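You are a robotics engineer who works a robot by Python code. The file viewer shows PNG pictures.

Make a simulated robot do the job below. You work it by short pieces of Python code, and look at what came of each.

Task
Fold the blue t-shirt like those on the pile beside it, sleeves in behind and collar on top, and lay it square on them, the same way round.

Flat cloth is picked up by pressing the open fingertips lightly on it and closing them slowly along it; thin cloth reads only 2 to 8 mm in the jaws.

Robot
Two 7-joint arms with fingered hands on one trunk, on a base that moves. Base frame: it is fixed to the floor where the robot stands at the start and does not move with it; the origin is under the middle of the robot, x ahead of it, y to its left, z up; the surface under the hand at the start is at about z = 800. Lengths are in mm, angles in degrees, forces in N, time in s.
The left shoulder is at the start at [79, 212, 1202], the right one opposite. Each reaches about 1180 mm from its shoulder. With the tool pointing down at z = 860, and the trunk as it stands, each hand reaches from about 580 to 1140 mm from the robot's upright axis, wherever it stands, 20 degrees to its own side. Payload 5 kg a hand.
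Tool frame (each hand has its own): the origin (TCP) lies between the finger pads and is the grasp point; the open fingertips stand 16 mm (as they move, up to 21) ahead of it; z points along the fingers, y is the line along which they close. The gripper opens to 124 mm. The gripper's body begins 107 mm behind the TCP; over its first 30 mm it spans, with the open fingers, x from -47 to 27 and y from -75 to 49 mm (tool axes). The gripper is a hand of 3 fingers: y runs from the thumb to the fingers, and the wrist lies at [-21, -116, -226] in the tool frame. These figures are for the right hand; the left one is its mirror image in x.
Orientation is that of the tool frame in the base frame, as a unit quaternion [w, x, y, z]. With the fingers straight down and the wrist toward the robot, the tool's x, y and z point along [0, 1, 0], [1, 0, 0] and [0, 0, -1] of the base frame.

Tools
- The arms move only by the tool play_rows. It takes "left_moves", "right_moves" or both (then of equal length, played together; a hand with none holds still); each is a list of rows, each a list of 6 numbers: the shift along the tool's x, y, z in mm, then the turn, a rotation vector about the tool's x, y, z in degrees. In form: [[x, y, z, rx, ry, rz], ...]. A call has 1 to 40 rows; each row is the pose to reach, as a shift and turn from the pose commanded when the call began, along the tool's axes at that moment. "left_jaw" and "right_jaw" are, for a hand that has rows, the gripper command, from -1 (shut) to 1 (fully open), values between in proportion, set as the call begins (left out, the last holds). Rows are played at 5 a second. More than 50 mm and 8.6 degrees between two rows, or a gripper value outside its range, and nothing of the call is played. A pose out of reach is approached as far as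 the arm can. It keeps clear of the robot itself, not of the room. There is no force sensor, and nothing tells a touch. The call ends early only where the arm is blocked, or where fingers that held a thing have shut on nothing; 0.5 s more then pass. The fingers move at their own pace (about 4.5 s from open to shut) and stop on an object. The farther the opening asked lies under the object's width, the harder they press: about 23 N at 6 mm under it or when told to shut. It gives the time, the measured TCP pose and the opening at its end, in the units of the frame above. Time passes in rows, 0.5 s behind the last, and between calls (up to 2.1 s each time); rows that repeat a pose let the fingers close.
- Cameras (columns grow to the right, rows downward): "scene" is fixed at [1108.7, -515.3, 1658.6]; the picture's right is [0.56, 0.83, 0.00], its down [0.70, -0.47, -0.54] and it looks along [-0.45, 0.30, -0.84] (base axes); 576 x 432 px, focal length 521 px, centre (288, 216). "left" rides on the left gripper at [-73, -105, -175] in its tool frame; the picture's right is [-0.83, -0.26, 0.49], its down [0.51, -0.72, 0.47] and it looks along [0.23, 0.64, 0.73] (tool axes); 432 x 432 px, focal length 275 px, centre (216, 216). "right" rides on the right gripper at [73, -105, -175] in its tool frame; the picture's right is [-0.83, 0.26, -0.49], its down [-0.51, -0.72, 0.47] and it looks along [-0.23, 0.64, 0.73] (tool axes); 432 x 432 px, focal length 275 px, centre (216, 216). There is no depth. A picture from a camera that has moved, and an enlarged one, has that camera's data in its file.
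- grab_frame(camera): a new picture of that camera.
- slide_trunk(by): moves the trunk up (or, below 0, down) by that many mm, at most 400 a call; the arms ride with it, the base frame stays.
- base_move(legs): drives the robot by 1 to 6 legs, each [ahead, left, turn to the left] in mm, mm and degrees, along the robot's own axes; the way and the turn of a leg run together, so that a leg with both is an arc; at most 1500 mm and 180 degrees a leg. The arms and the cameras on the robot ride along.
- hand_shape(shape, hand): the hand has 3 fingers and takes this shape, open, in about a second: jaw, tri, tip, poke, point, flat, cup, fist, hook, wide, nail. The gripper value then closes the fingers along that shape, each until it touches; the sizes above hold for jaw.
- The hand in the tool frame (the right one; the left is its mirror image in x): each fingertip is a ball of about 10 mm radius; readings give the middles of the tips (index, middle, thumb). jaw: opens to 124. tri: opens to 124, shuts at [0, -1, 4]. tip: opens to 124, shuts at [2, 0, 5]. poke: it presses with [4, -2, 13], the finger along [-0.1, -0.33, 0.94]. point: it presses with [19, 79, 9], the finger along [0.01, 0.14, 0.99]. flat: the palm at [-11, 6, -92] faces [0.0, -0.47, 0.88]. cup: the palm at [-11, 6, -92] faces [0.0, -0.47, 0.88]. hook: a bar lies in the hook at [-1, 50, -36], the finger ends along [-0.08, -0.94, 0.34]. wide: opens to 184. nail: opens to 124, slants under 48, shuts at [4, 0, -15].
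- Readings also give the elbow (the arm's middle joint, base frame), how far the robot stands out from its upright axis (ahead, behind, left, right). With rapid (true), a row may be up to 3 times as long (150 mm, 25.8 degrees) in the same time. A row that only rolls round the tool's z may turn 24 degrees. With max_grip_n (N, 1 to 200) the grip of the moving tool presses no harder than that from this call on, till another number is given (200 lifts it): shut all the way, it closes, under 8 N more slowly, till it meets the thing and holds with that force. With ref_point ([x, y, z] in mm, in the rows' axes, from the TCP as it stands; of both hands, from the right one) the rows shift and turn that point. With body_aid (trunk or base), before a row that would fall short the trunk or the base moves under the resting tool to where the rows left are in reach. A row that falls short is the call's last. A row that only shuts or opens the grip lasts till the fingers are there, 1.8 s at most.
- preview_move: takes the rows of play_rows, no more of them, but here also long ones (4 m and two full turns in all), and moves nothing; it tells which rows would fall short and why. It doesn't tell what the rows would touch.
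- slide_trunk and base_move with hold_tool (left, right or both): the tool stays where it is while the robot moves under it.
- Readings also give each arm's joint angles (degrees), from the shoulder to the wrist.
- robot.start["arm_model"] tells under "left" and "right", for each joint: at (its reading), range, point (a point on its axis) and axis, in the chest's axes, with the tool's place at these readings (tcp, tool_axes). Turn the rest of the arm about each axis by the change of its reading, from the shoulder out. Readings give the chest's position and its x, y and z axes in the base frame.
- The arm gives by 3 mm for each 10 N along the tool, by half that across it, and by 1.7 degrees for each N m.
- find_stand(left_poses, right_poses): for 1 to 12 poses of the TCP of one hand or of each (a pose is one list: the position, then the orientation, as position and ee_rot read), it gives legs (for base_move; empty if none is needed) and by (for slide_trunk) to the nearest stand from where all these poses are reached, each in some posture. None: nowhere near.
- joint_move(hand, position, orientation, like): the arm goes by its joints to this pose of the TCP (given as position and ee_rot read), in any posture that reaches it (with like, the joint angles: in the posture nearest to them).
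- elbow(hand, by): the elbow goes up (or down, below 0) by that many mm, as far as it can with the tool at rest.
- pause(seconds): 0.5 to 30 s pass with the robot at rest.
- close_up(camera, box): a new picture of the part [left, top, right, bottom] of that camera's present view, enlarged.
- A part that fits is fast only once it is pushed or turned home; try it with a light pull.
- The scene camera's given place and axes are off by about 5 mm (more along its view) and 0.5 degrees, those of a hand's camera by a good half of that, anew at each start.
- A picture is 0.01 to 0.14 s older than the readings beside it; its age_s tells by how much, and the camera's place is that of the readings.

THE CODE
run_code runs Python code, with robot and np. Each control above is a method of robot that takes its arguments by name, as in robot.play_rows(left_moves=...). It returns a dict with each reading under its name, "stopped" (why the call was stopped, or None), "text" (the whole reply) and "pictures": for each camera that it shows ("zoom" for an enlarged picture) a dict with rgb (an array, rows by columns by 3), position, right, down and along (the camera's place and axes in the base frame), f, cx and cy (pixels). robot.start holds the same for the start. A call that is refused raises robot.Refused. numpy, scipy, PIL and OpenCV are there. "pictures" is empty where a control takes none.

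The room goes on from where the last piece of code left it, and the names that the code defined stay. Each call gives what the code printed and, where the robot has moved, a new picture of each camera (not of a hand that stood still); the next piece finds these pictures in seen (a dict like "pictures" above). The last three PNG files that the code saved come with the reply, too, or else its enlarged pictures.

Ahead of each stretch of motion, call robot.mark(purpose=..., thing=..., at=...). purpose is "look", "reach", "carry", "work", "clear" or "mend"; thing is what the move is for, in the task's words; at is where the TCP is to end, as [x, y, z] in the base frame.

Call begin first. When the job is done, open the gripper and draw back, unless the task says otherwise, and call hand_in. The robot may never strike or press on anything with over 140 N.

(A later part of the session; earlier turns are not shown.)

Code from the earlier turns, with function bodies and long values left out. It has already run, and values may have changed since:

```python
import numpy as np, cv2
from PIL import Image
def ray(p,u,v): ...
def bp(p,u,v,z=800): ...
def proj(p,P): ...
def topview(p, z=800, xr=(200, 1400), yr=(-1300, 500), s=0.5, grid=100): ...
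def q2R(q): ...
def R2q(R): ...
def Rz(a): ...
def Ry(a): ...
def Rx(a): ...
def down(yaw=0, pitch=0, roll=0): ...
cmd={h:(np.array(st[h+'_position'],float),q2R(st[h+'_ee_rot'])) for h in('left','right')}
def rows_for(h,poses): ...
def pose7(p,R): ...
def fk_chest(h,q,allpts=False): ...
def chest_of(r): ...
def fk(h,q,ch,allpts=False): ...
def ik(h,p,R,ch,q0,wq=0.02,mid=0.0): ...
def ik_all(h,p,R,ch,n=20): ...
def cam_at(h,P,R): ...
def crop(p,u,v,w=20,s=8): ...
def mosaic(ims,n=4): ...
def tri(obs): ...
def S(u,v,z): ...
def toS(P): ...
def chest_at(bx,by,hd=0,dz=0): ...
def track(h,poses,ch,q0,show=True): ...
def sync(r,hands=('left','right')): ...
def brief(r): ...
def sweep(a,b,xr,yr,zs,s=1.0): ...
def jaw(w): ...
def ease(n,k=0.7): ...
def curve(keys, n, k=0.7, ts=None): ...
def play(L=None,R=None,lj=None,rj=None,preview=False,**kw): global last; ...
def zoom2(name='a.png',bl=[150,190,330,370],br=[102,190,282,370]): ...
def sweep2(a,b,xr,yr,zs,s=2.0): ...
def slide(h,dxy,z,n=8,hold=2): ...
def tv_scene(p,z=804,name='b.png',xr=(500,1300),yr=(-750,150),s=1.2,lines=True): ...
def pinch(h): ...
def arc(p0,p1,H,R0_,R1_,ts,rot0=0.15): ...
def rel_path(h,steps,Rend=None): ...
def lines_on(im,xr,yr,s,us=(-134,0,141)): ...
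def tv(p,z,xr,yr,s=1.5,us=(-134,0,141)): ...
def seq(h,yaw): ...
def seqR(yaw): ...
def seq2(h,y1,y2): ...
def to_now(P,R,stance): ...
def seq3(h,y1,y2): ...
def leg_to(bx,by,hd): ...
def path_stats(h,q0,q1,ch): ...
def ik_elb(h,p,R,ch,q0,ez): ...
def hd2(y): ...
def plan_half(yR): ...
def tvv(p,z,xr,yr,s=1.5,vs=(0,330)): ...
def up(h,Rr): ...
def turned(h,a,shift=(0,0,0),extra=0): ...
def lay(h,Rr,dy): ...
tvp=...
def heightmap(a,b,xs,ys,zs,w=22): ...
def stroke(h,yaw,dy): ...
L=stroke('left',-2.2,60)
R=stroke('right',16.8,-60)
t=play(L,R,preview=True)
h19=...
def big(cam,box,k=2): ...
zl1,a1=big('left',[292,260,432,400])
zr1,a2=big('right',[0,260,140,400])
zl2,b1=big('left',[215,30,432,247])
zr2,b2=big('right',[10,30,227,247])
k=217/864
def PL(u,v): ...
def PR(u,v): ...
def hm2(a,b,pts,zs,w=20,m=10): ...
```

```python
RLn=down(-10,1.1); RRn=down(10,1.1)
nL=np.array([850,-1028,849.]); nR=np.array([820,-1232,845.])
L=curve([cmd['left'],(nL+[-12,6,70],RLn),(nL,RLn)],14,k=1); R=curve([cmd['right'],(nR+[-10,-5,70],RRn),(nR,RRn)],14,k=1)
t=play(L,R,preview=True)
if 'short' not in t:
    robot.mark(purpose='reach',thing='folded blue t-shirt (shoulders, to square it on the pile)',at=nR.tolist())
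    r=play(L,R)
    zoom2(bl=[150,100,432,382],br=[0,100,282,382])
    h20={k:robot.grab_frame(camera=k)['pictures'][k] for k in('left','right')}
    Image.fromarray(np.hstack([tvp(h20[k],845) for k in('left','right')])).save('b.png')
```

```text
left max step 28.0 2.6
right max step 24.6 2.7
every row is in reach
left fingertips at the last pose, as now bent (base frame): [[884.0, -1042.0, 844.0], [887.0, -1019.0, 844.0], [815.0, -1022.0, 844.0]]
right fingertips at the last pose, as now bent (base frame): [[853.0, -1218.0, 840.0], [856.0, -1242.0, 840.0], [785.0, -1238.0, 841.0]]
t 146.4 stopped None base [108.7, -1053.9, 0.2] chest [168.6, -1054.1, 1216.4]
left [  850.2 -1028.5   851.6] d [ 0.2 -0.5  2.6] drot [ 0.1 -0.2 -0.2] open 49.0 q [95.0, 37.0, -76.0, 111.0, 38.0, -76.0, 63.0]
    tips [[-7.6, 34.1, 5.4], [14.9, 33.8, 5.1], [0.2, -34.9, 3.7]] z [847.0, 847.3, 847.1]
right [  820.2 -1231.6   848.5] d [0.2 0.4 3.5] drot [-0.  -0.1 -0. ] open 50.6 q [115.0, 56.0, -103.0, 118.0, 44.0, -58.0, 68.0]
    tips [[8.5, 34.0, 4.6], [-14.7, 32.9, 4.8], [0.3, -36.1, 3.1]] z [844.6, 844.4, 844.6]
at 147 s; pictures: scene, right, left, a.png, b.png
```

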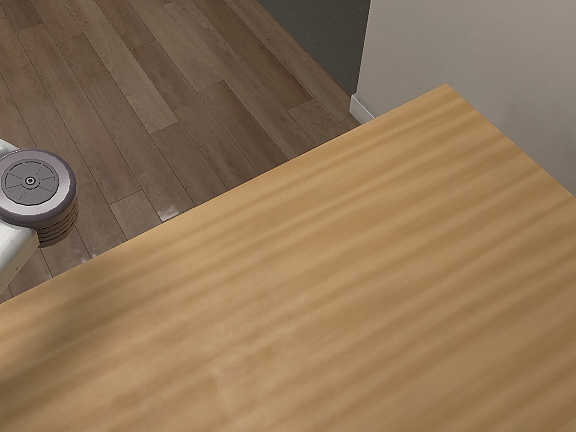

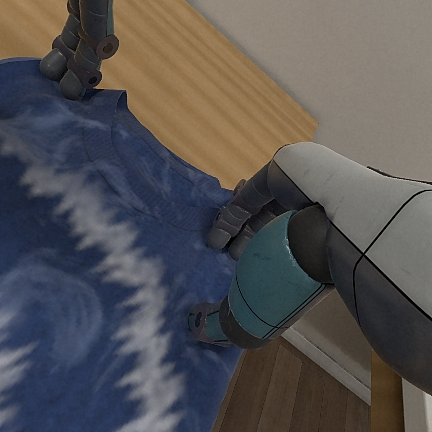

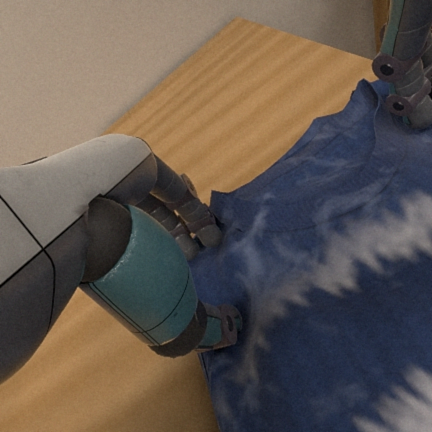

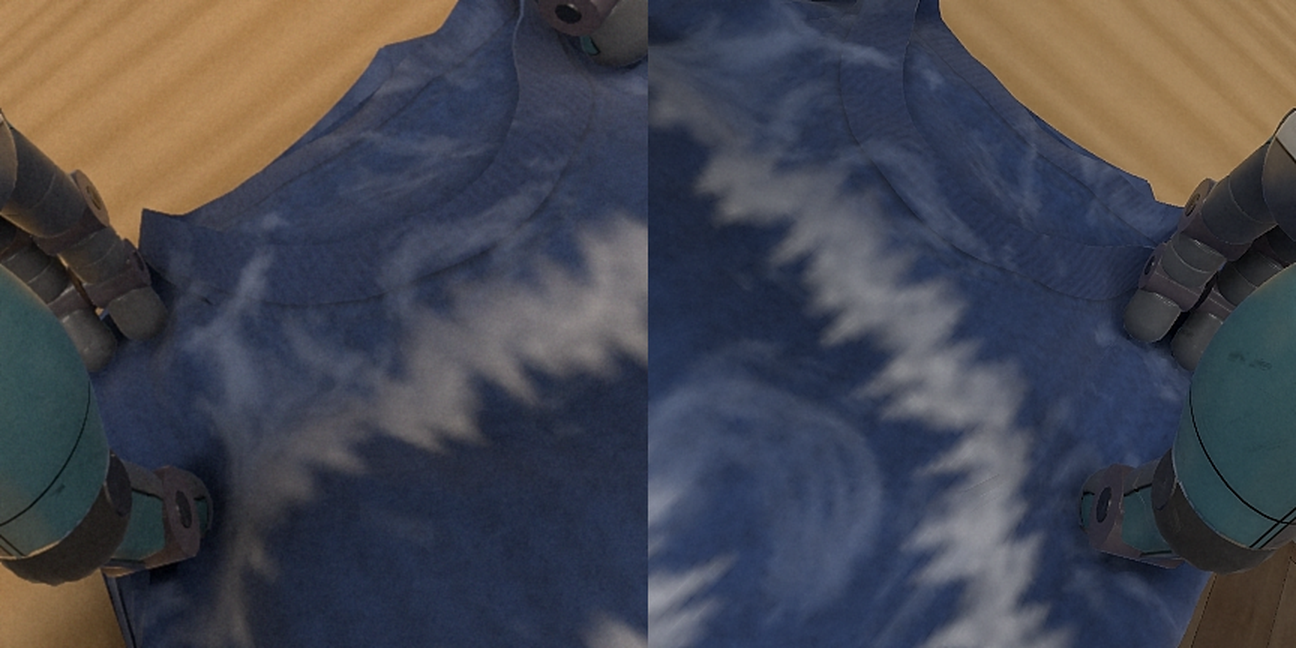

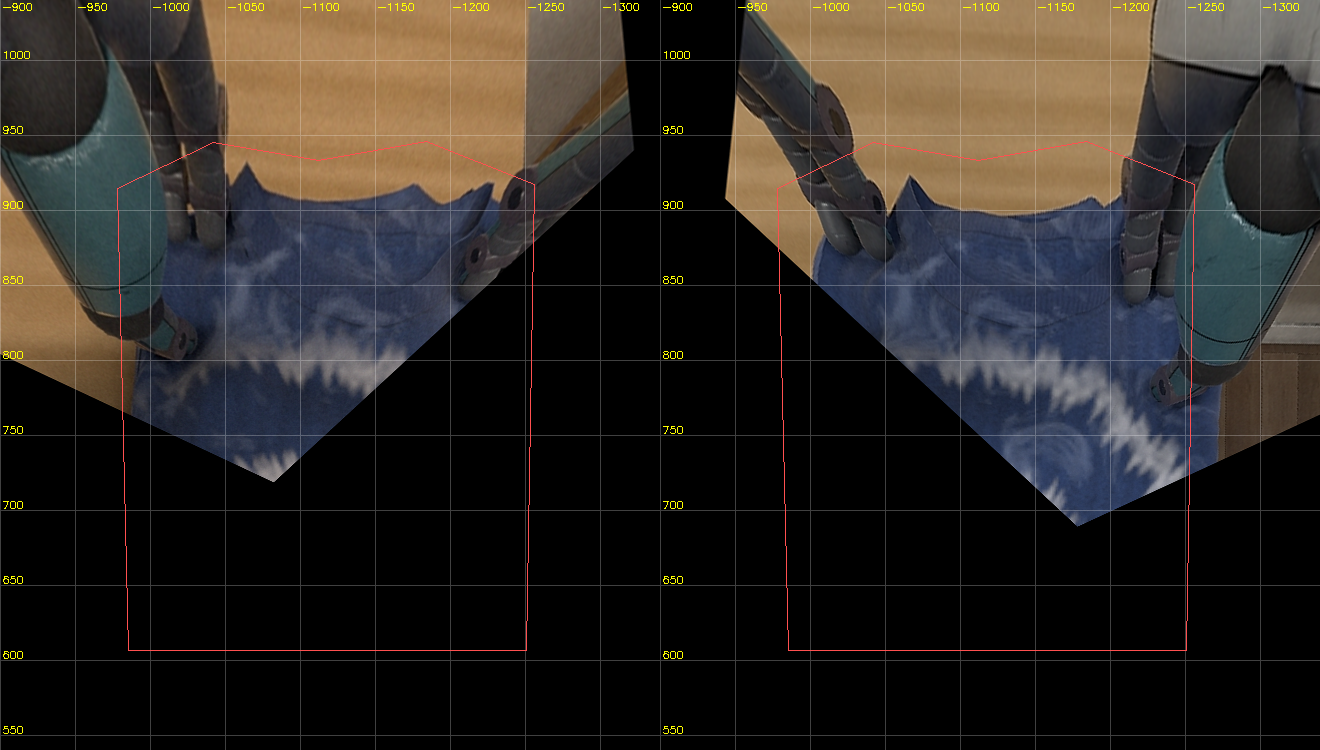

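```python
def nudge(h,d,z,end):
    p,Rr=cmd[h]; out=[]
    for e in np.r_[0,ease(7,0.8)]: out.append((np.array([p[0]+d[0]*e,p[1]+d[1]*e,z]),Rr))
    return out
L=nudge('left',(11,21),851.5,None); R=nudge('right',(26,21),848.4,None)
robot.mark(purpose='work',thing='folded blue t-shirt (square it on the pile)',at=R[-1][0].tolist())
r=play(L,R)
h21={k:robot.grab_frame(camera=k)['pictures'][k] for k in('left','right')}
Image.fromarray(np.hstack([tvp(h21[k],845) for k in('left','right')])).save('c.png')
eL=(np.array([705,-960,1030.]),down(0,-14)); eR=(np.array([705,-1278,1030.]),down(0,-14))
L=curve([cmd['left'],(cmd['left'][0]+[0,0,70],RLn),eL],14,k=0.9); R=curve([cmd['right'],(cmd['right'][0]+[0,0,70],RRn),eR],14,k=0.9)
t=play(L,R,preview=True)
if 'short' not in t:
    robot.mark(purpose='clear',thing='folded blue t-shirt',at=eR[0].tolist())
    r=play(L,R,1,1)
    h22={k:robot.grab_frame(camera=k)['pictures'][k] for k in('left','right')}
    Image.fromarray(np.hstack([tvp(h22[k],845) for k in('left','right')])).save('b.png')
```

```text
t 150.0 stopped None base [108.7, -1053.9, 0.2] chest [169.6, -1054.3, 1216.0]
left [  861.2 -1007.7   852.3] d [ 0.2 -0.7  0.8] drot [ 0.1 -0.  -0.2] open 50.6 q [95.0, 39.0, -76.0, 110.0, 39.0, -75.0, 61.0]
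    tips [[-7.6, 34.1, 5.4], [15.8, 34.2, 5.0], [-0.4, -35.9, 3.8]] z [847.6, 848.0, 847.8]
right [  845.8 -1211.5   848.3] d [-0.2 -0.5 -0.1] drot [-0.  0. -0.] open 48.1 q [115.0, 52.0, -102.0, 114.0, 45.0, -58.0, 68.0]
    tips [[8.5, 35.1, 5.4], [-15.8, 33.9, 3.9], [-0.2, -36.6, 4.6]] z [843.5, 845.0, 843.0]
left max step 29.8 2.6
right max step 29.2 2.6
every row is in reach
left fingertips at the last pose, as now bent (base frame): [[737.0, -968.0, 1017.0], [737.0, -944.0, 1017.0], [670.0, -960.0, 1035.0]]
right fingertips at the last pose, as now bent (base frame): [[738.0, -1270.0, 1016.0], [737.0, -1294.0, 1017.0], [669.0, -1278.0, 1035.0]]
t 154.0 stopped None base [108.7, -1053.9, 0.2] chest [169.8, -1054.2, 1216.4]
left [ 704.9 -959.8 1029.8] d [-0.1  0.2 -0.2] drot [-0.  -0.4 -0.2] open 118.1 q [107.0, 45.0, -66.0, 127.0, 68.0, -103.0, 74.0]
    tips [[-8.1, 68.5, 5.0], [14.4, 71.0, 5.2], [-0.3, -73.1, 2.0]] z [1008.8, 1008.0, 1045.1]
right [  704.8 -1278.1  1028.8] d [-0.2 -0.1 -1.2] drot [ 0.2 -0.2  0.3] open 123.7 q [133.0, 64.0, -95.0, 129.0, 78.0, -81.0, 65.0]
    tips [[9.0, 71.0, 4.0], [-16.2, 71.9, 5.0], [0.5, -71.8, 1.4]] z [1008.0, 1006.7, 1044.6]
at 154 s; pictures: scene, right, left, c.png, b.png
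```

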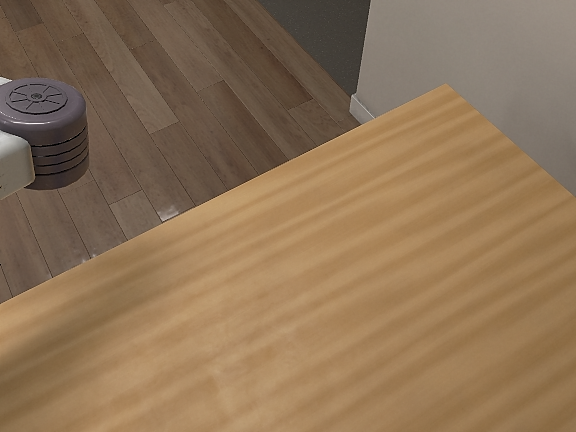

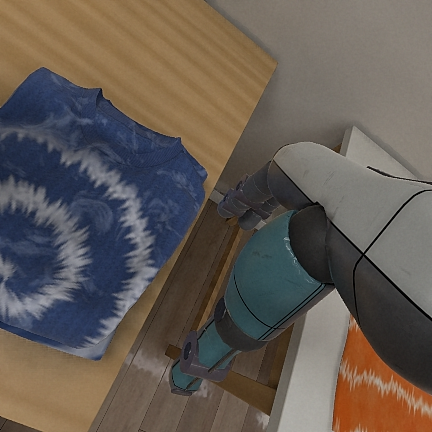

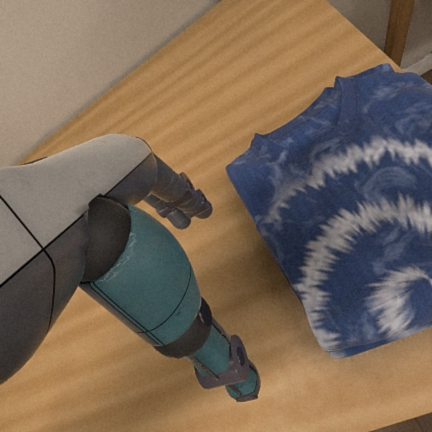

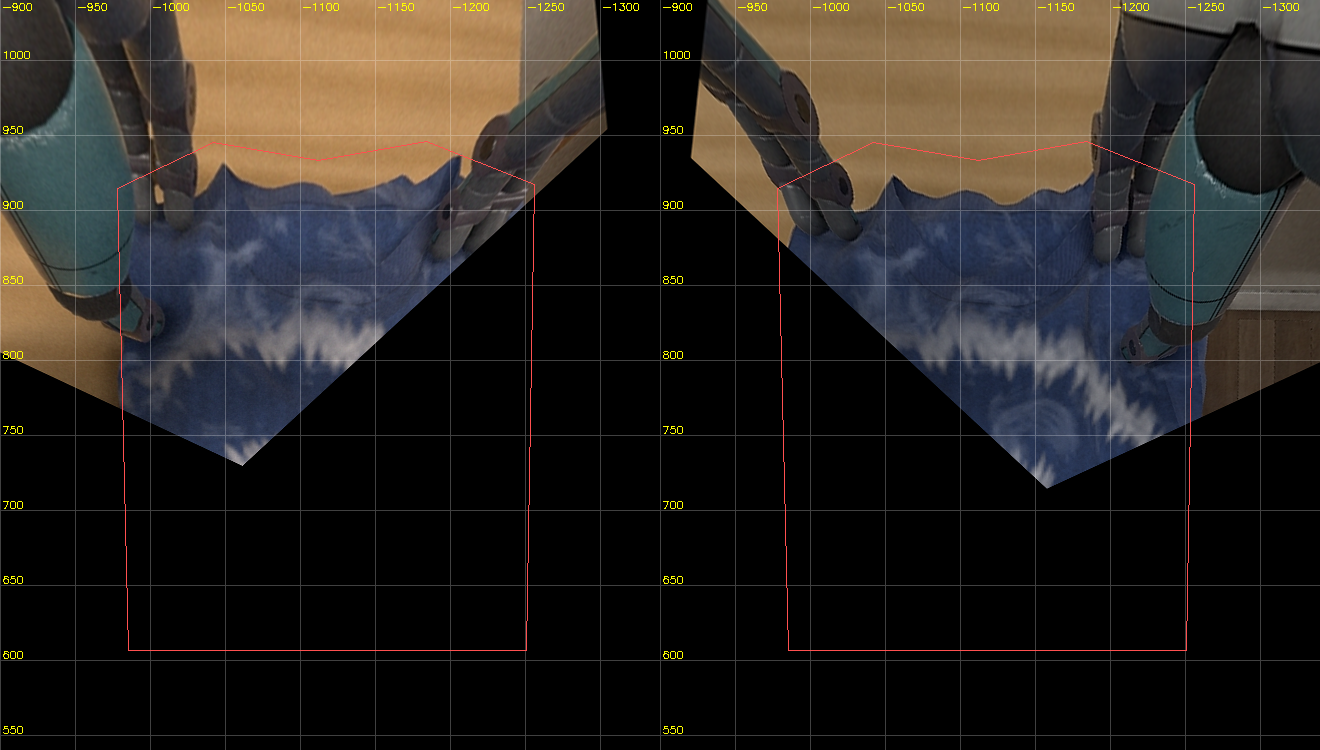

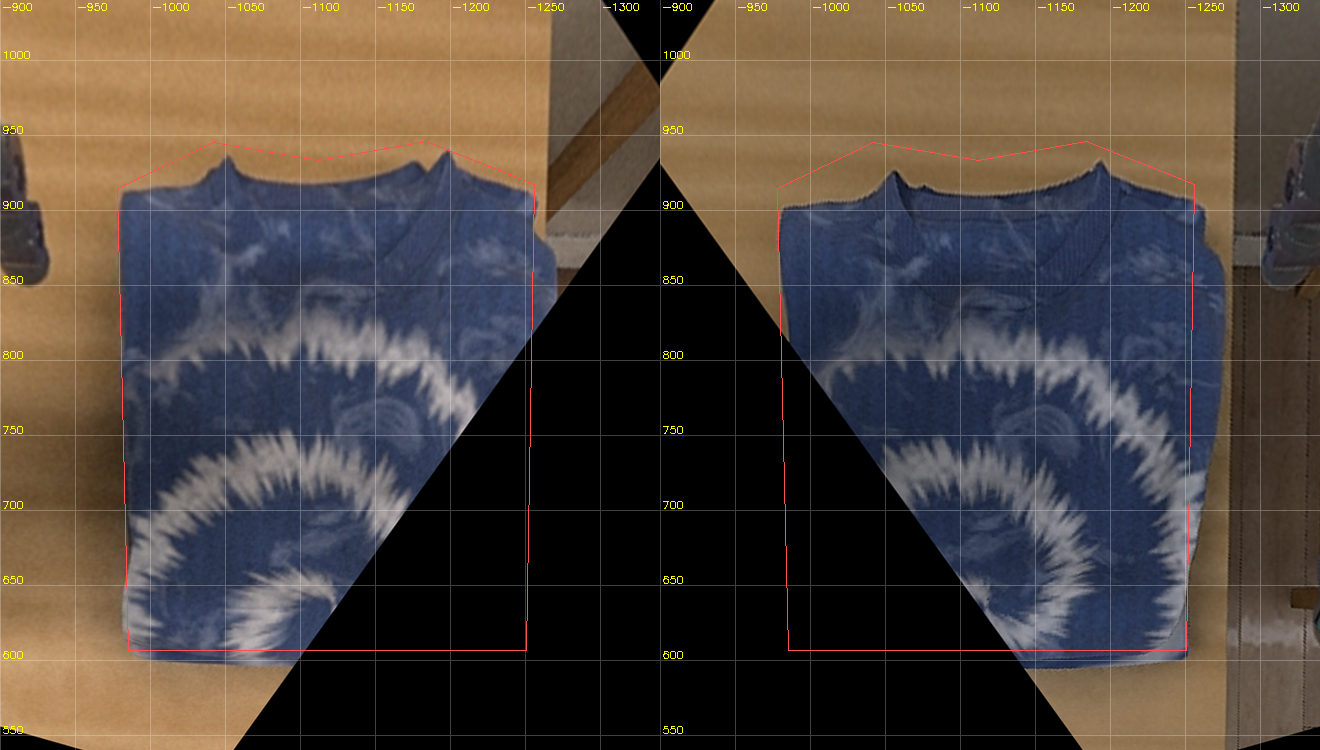

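```python
zl1,a1=big('left',[172,50,432,380]); zr1,a2=big('right',[0,50,260,380])
def show(z): 
    im=Image.fromarray(z['rgb']); return np.array(im.resize((im.width*2,im.height*2),Image.LANCZOS))
Image.fromarray(np.hstack([show(zl1),show(zr1)])).save('a.png')
Lc,Rc=h22['left'],h22['right']
for n,a,b in[('left shoulder',(Lc,227,168),(Rc,41,67)),('left collar tip',(Lc,256,133),(Rc,102,88)),('right collar tip',(Lc,337,76),(Rc,180,137))]: print(n,tri([a,b]))
hm2(Lc,Rc,[(860,-1015),(860,-1050),(815,-1060),(810,-1100),(800,-1140),(780,-1175),(740,-1100),(720,-1140),(680,-1120),(875,-1120),(870,-1190),(865,-1225)],range(825,900,2))
Image.fromarray(np.vstack([np.hstack([topview(p[k],818,(560,680),(-1300,-940),2,50) for k in('left','right')]) for p in(h19,h22)])).save('b.png')
```

```text
left shoulder (array([ 897.2, -985.5,  854.5]), array([3.7, 3.7]))
left collar tip (array([  937.4, -1053.6,   836.8]), array([2.9, 2.9]))
right collar tip (array([  928. , -1194.1,   855. ]), array([2.4, 2.4]))
(860, -1015) (0.87, 853, -9)
(860, -1050) (0.9, 843, -9)
(815, -1060) (0.71, 849, -7)
(810, -1100) (0.96, 849, -6)
(800, -1140) (0.95, 849, -5)
(780, -1175) (0.98, 849, -4)
(740, -1100) (0.96, 853, -6)
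(720, -1140) (0.97, 845, -4)
(680, -1120) (0.96, 845, -4)
(875, -1120) (0.9, 845, -7)
(870, -1190) (0.89, 843, -6)
(865, -1225) (0.97, 843, -5)
at 157 s; pictures: a.png, b.png
```

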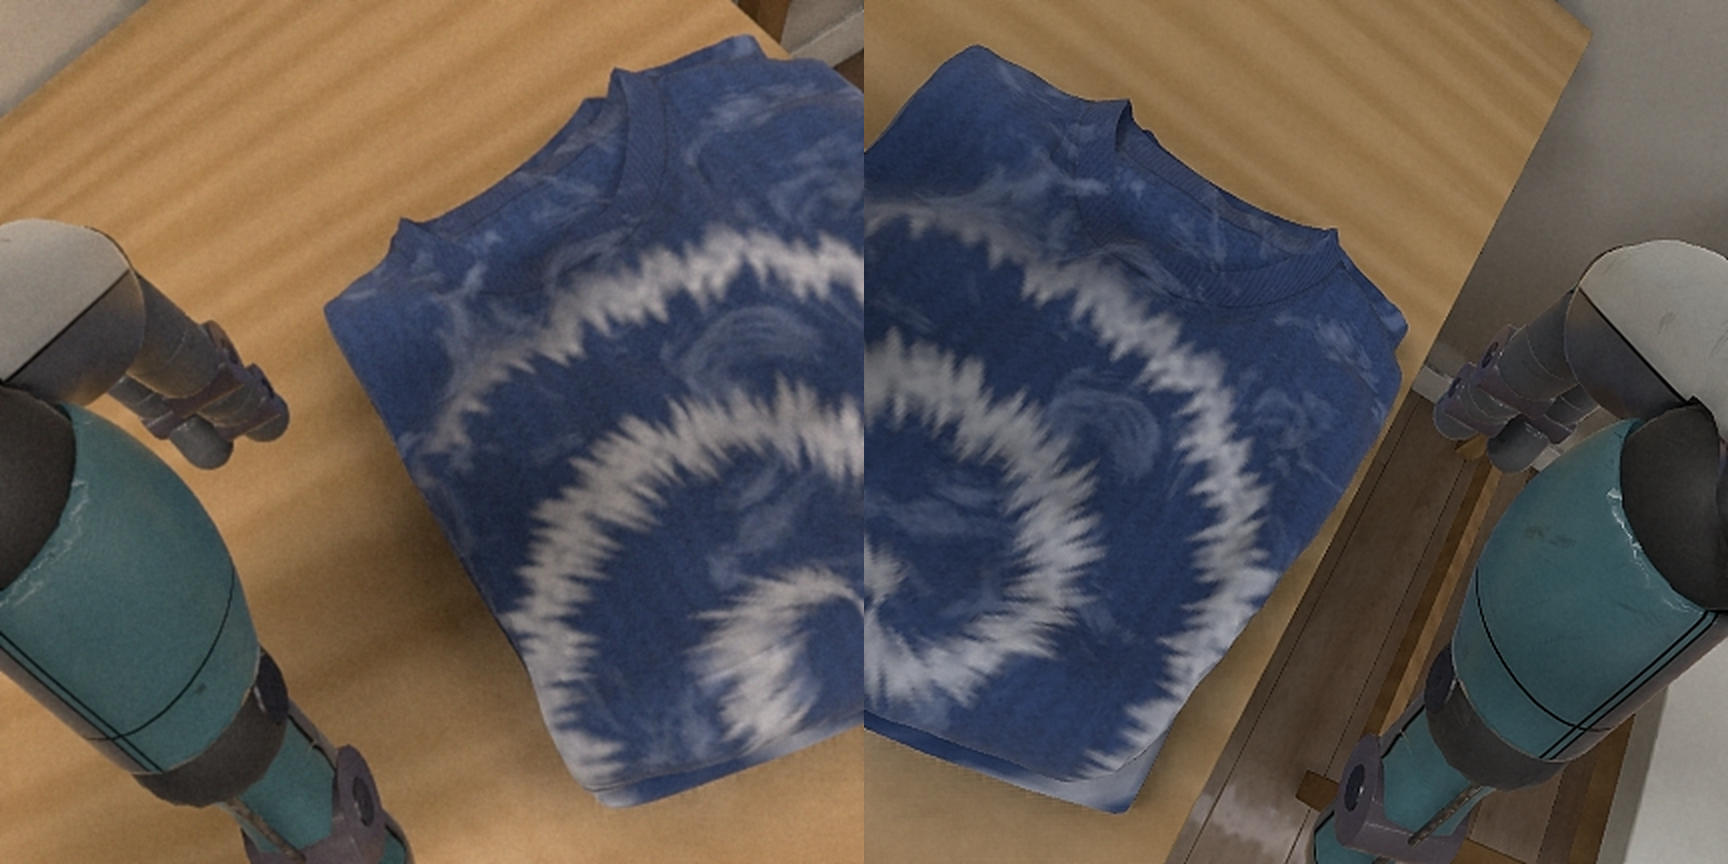

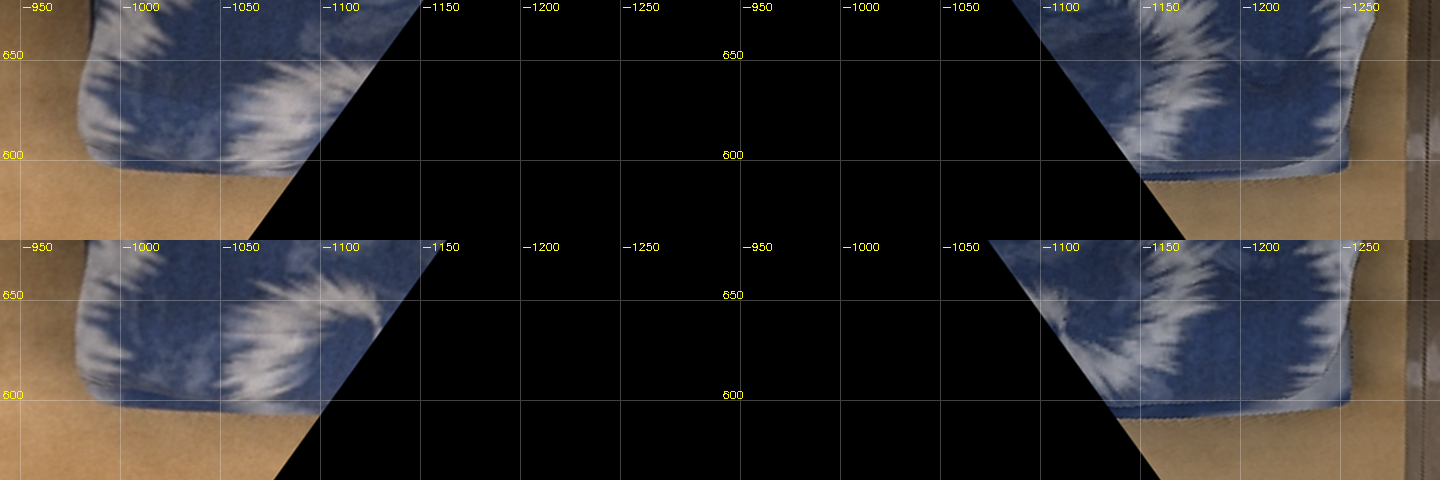

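Request:
hand_in()

```text
Handed in.
```

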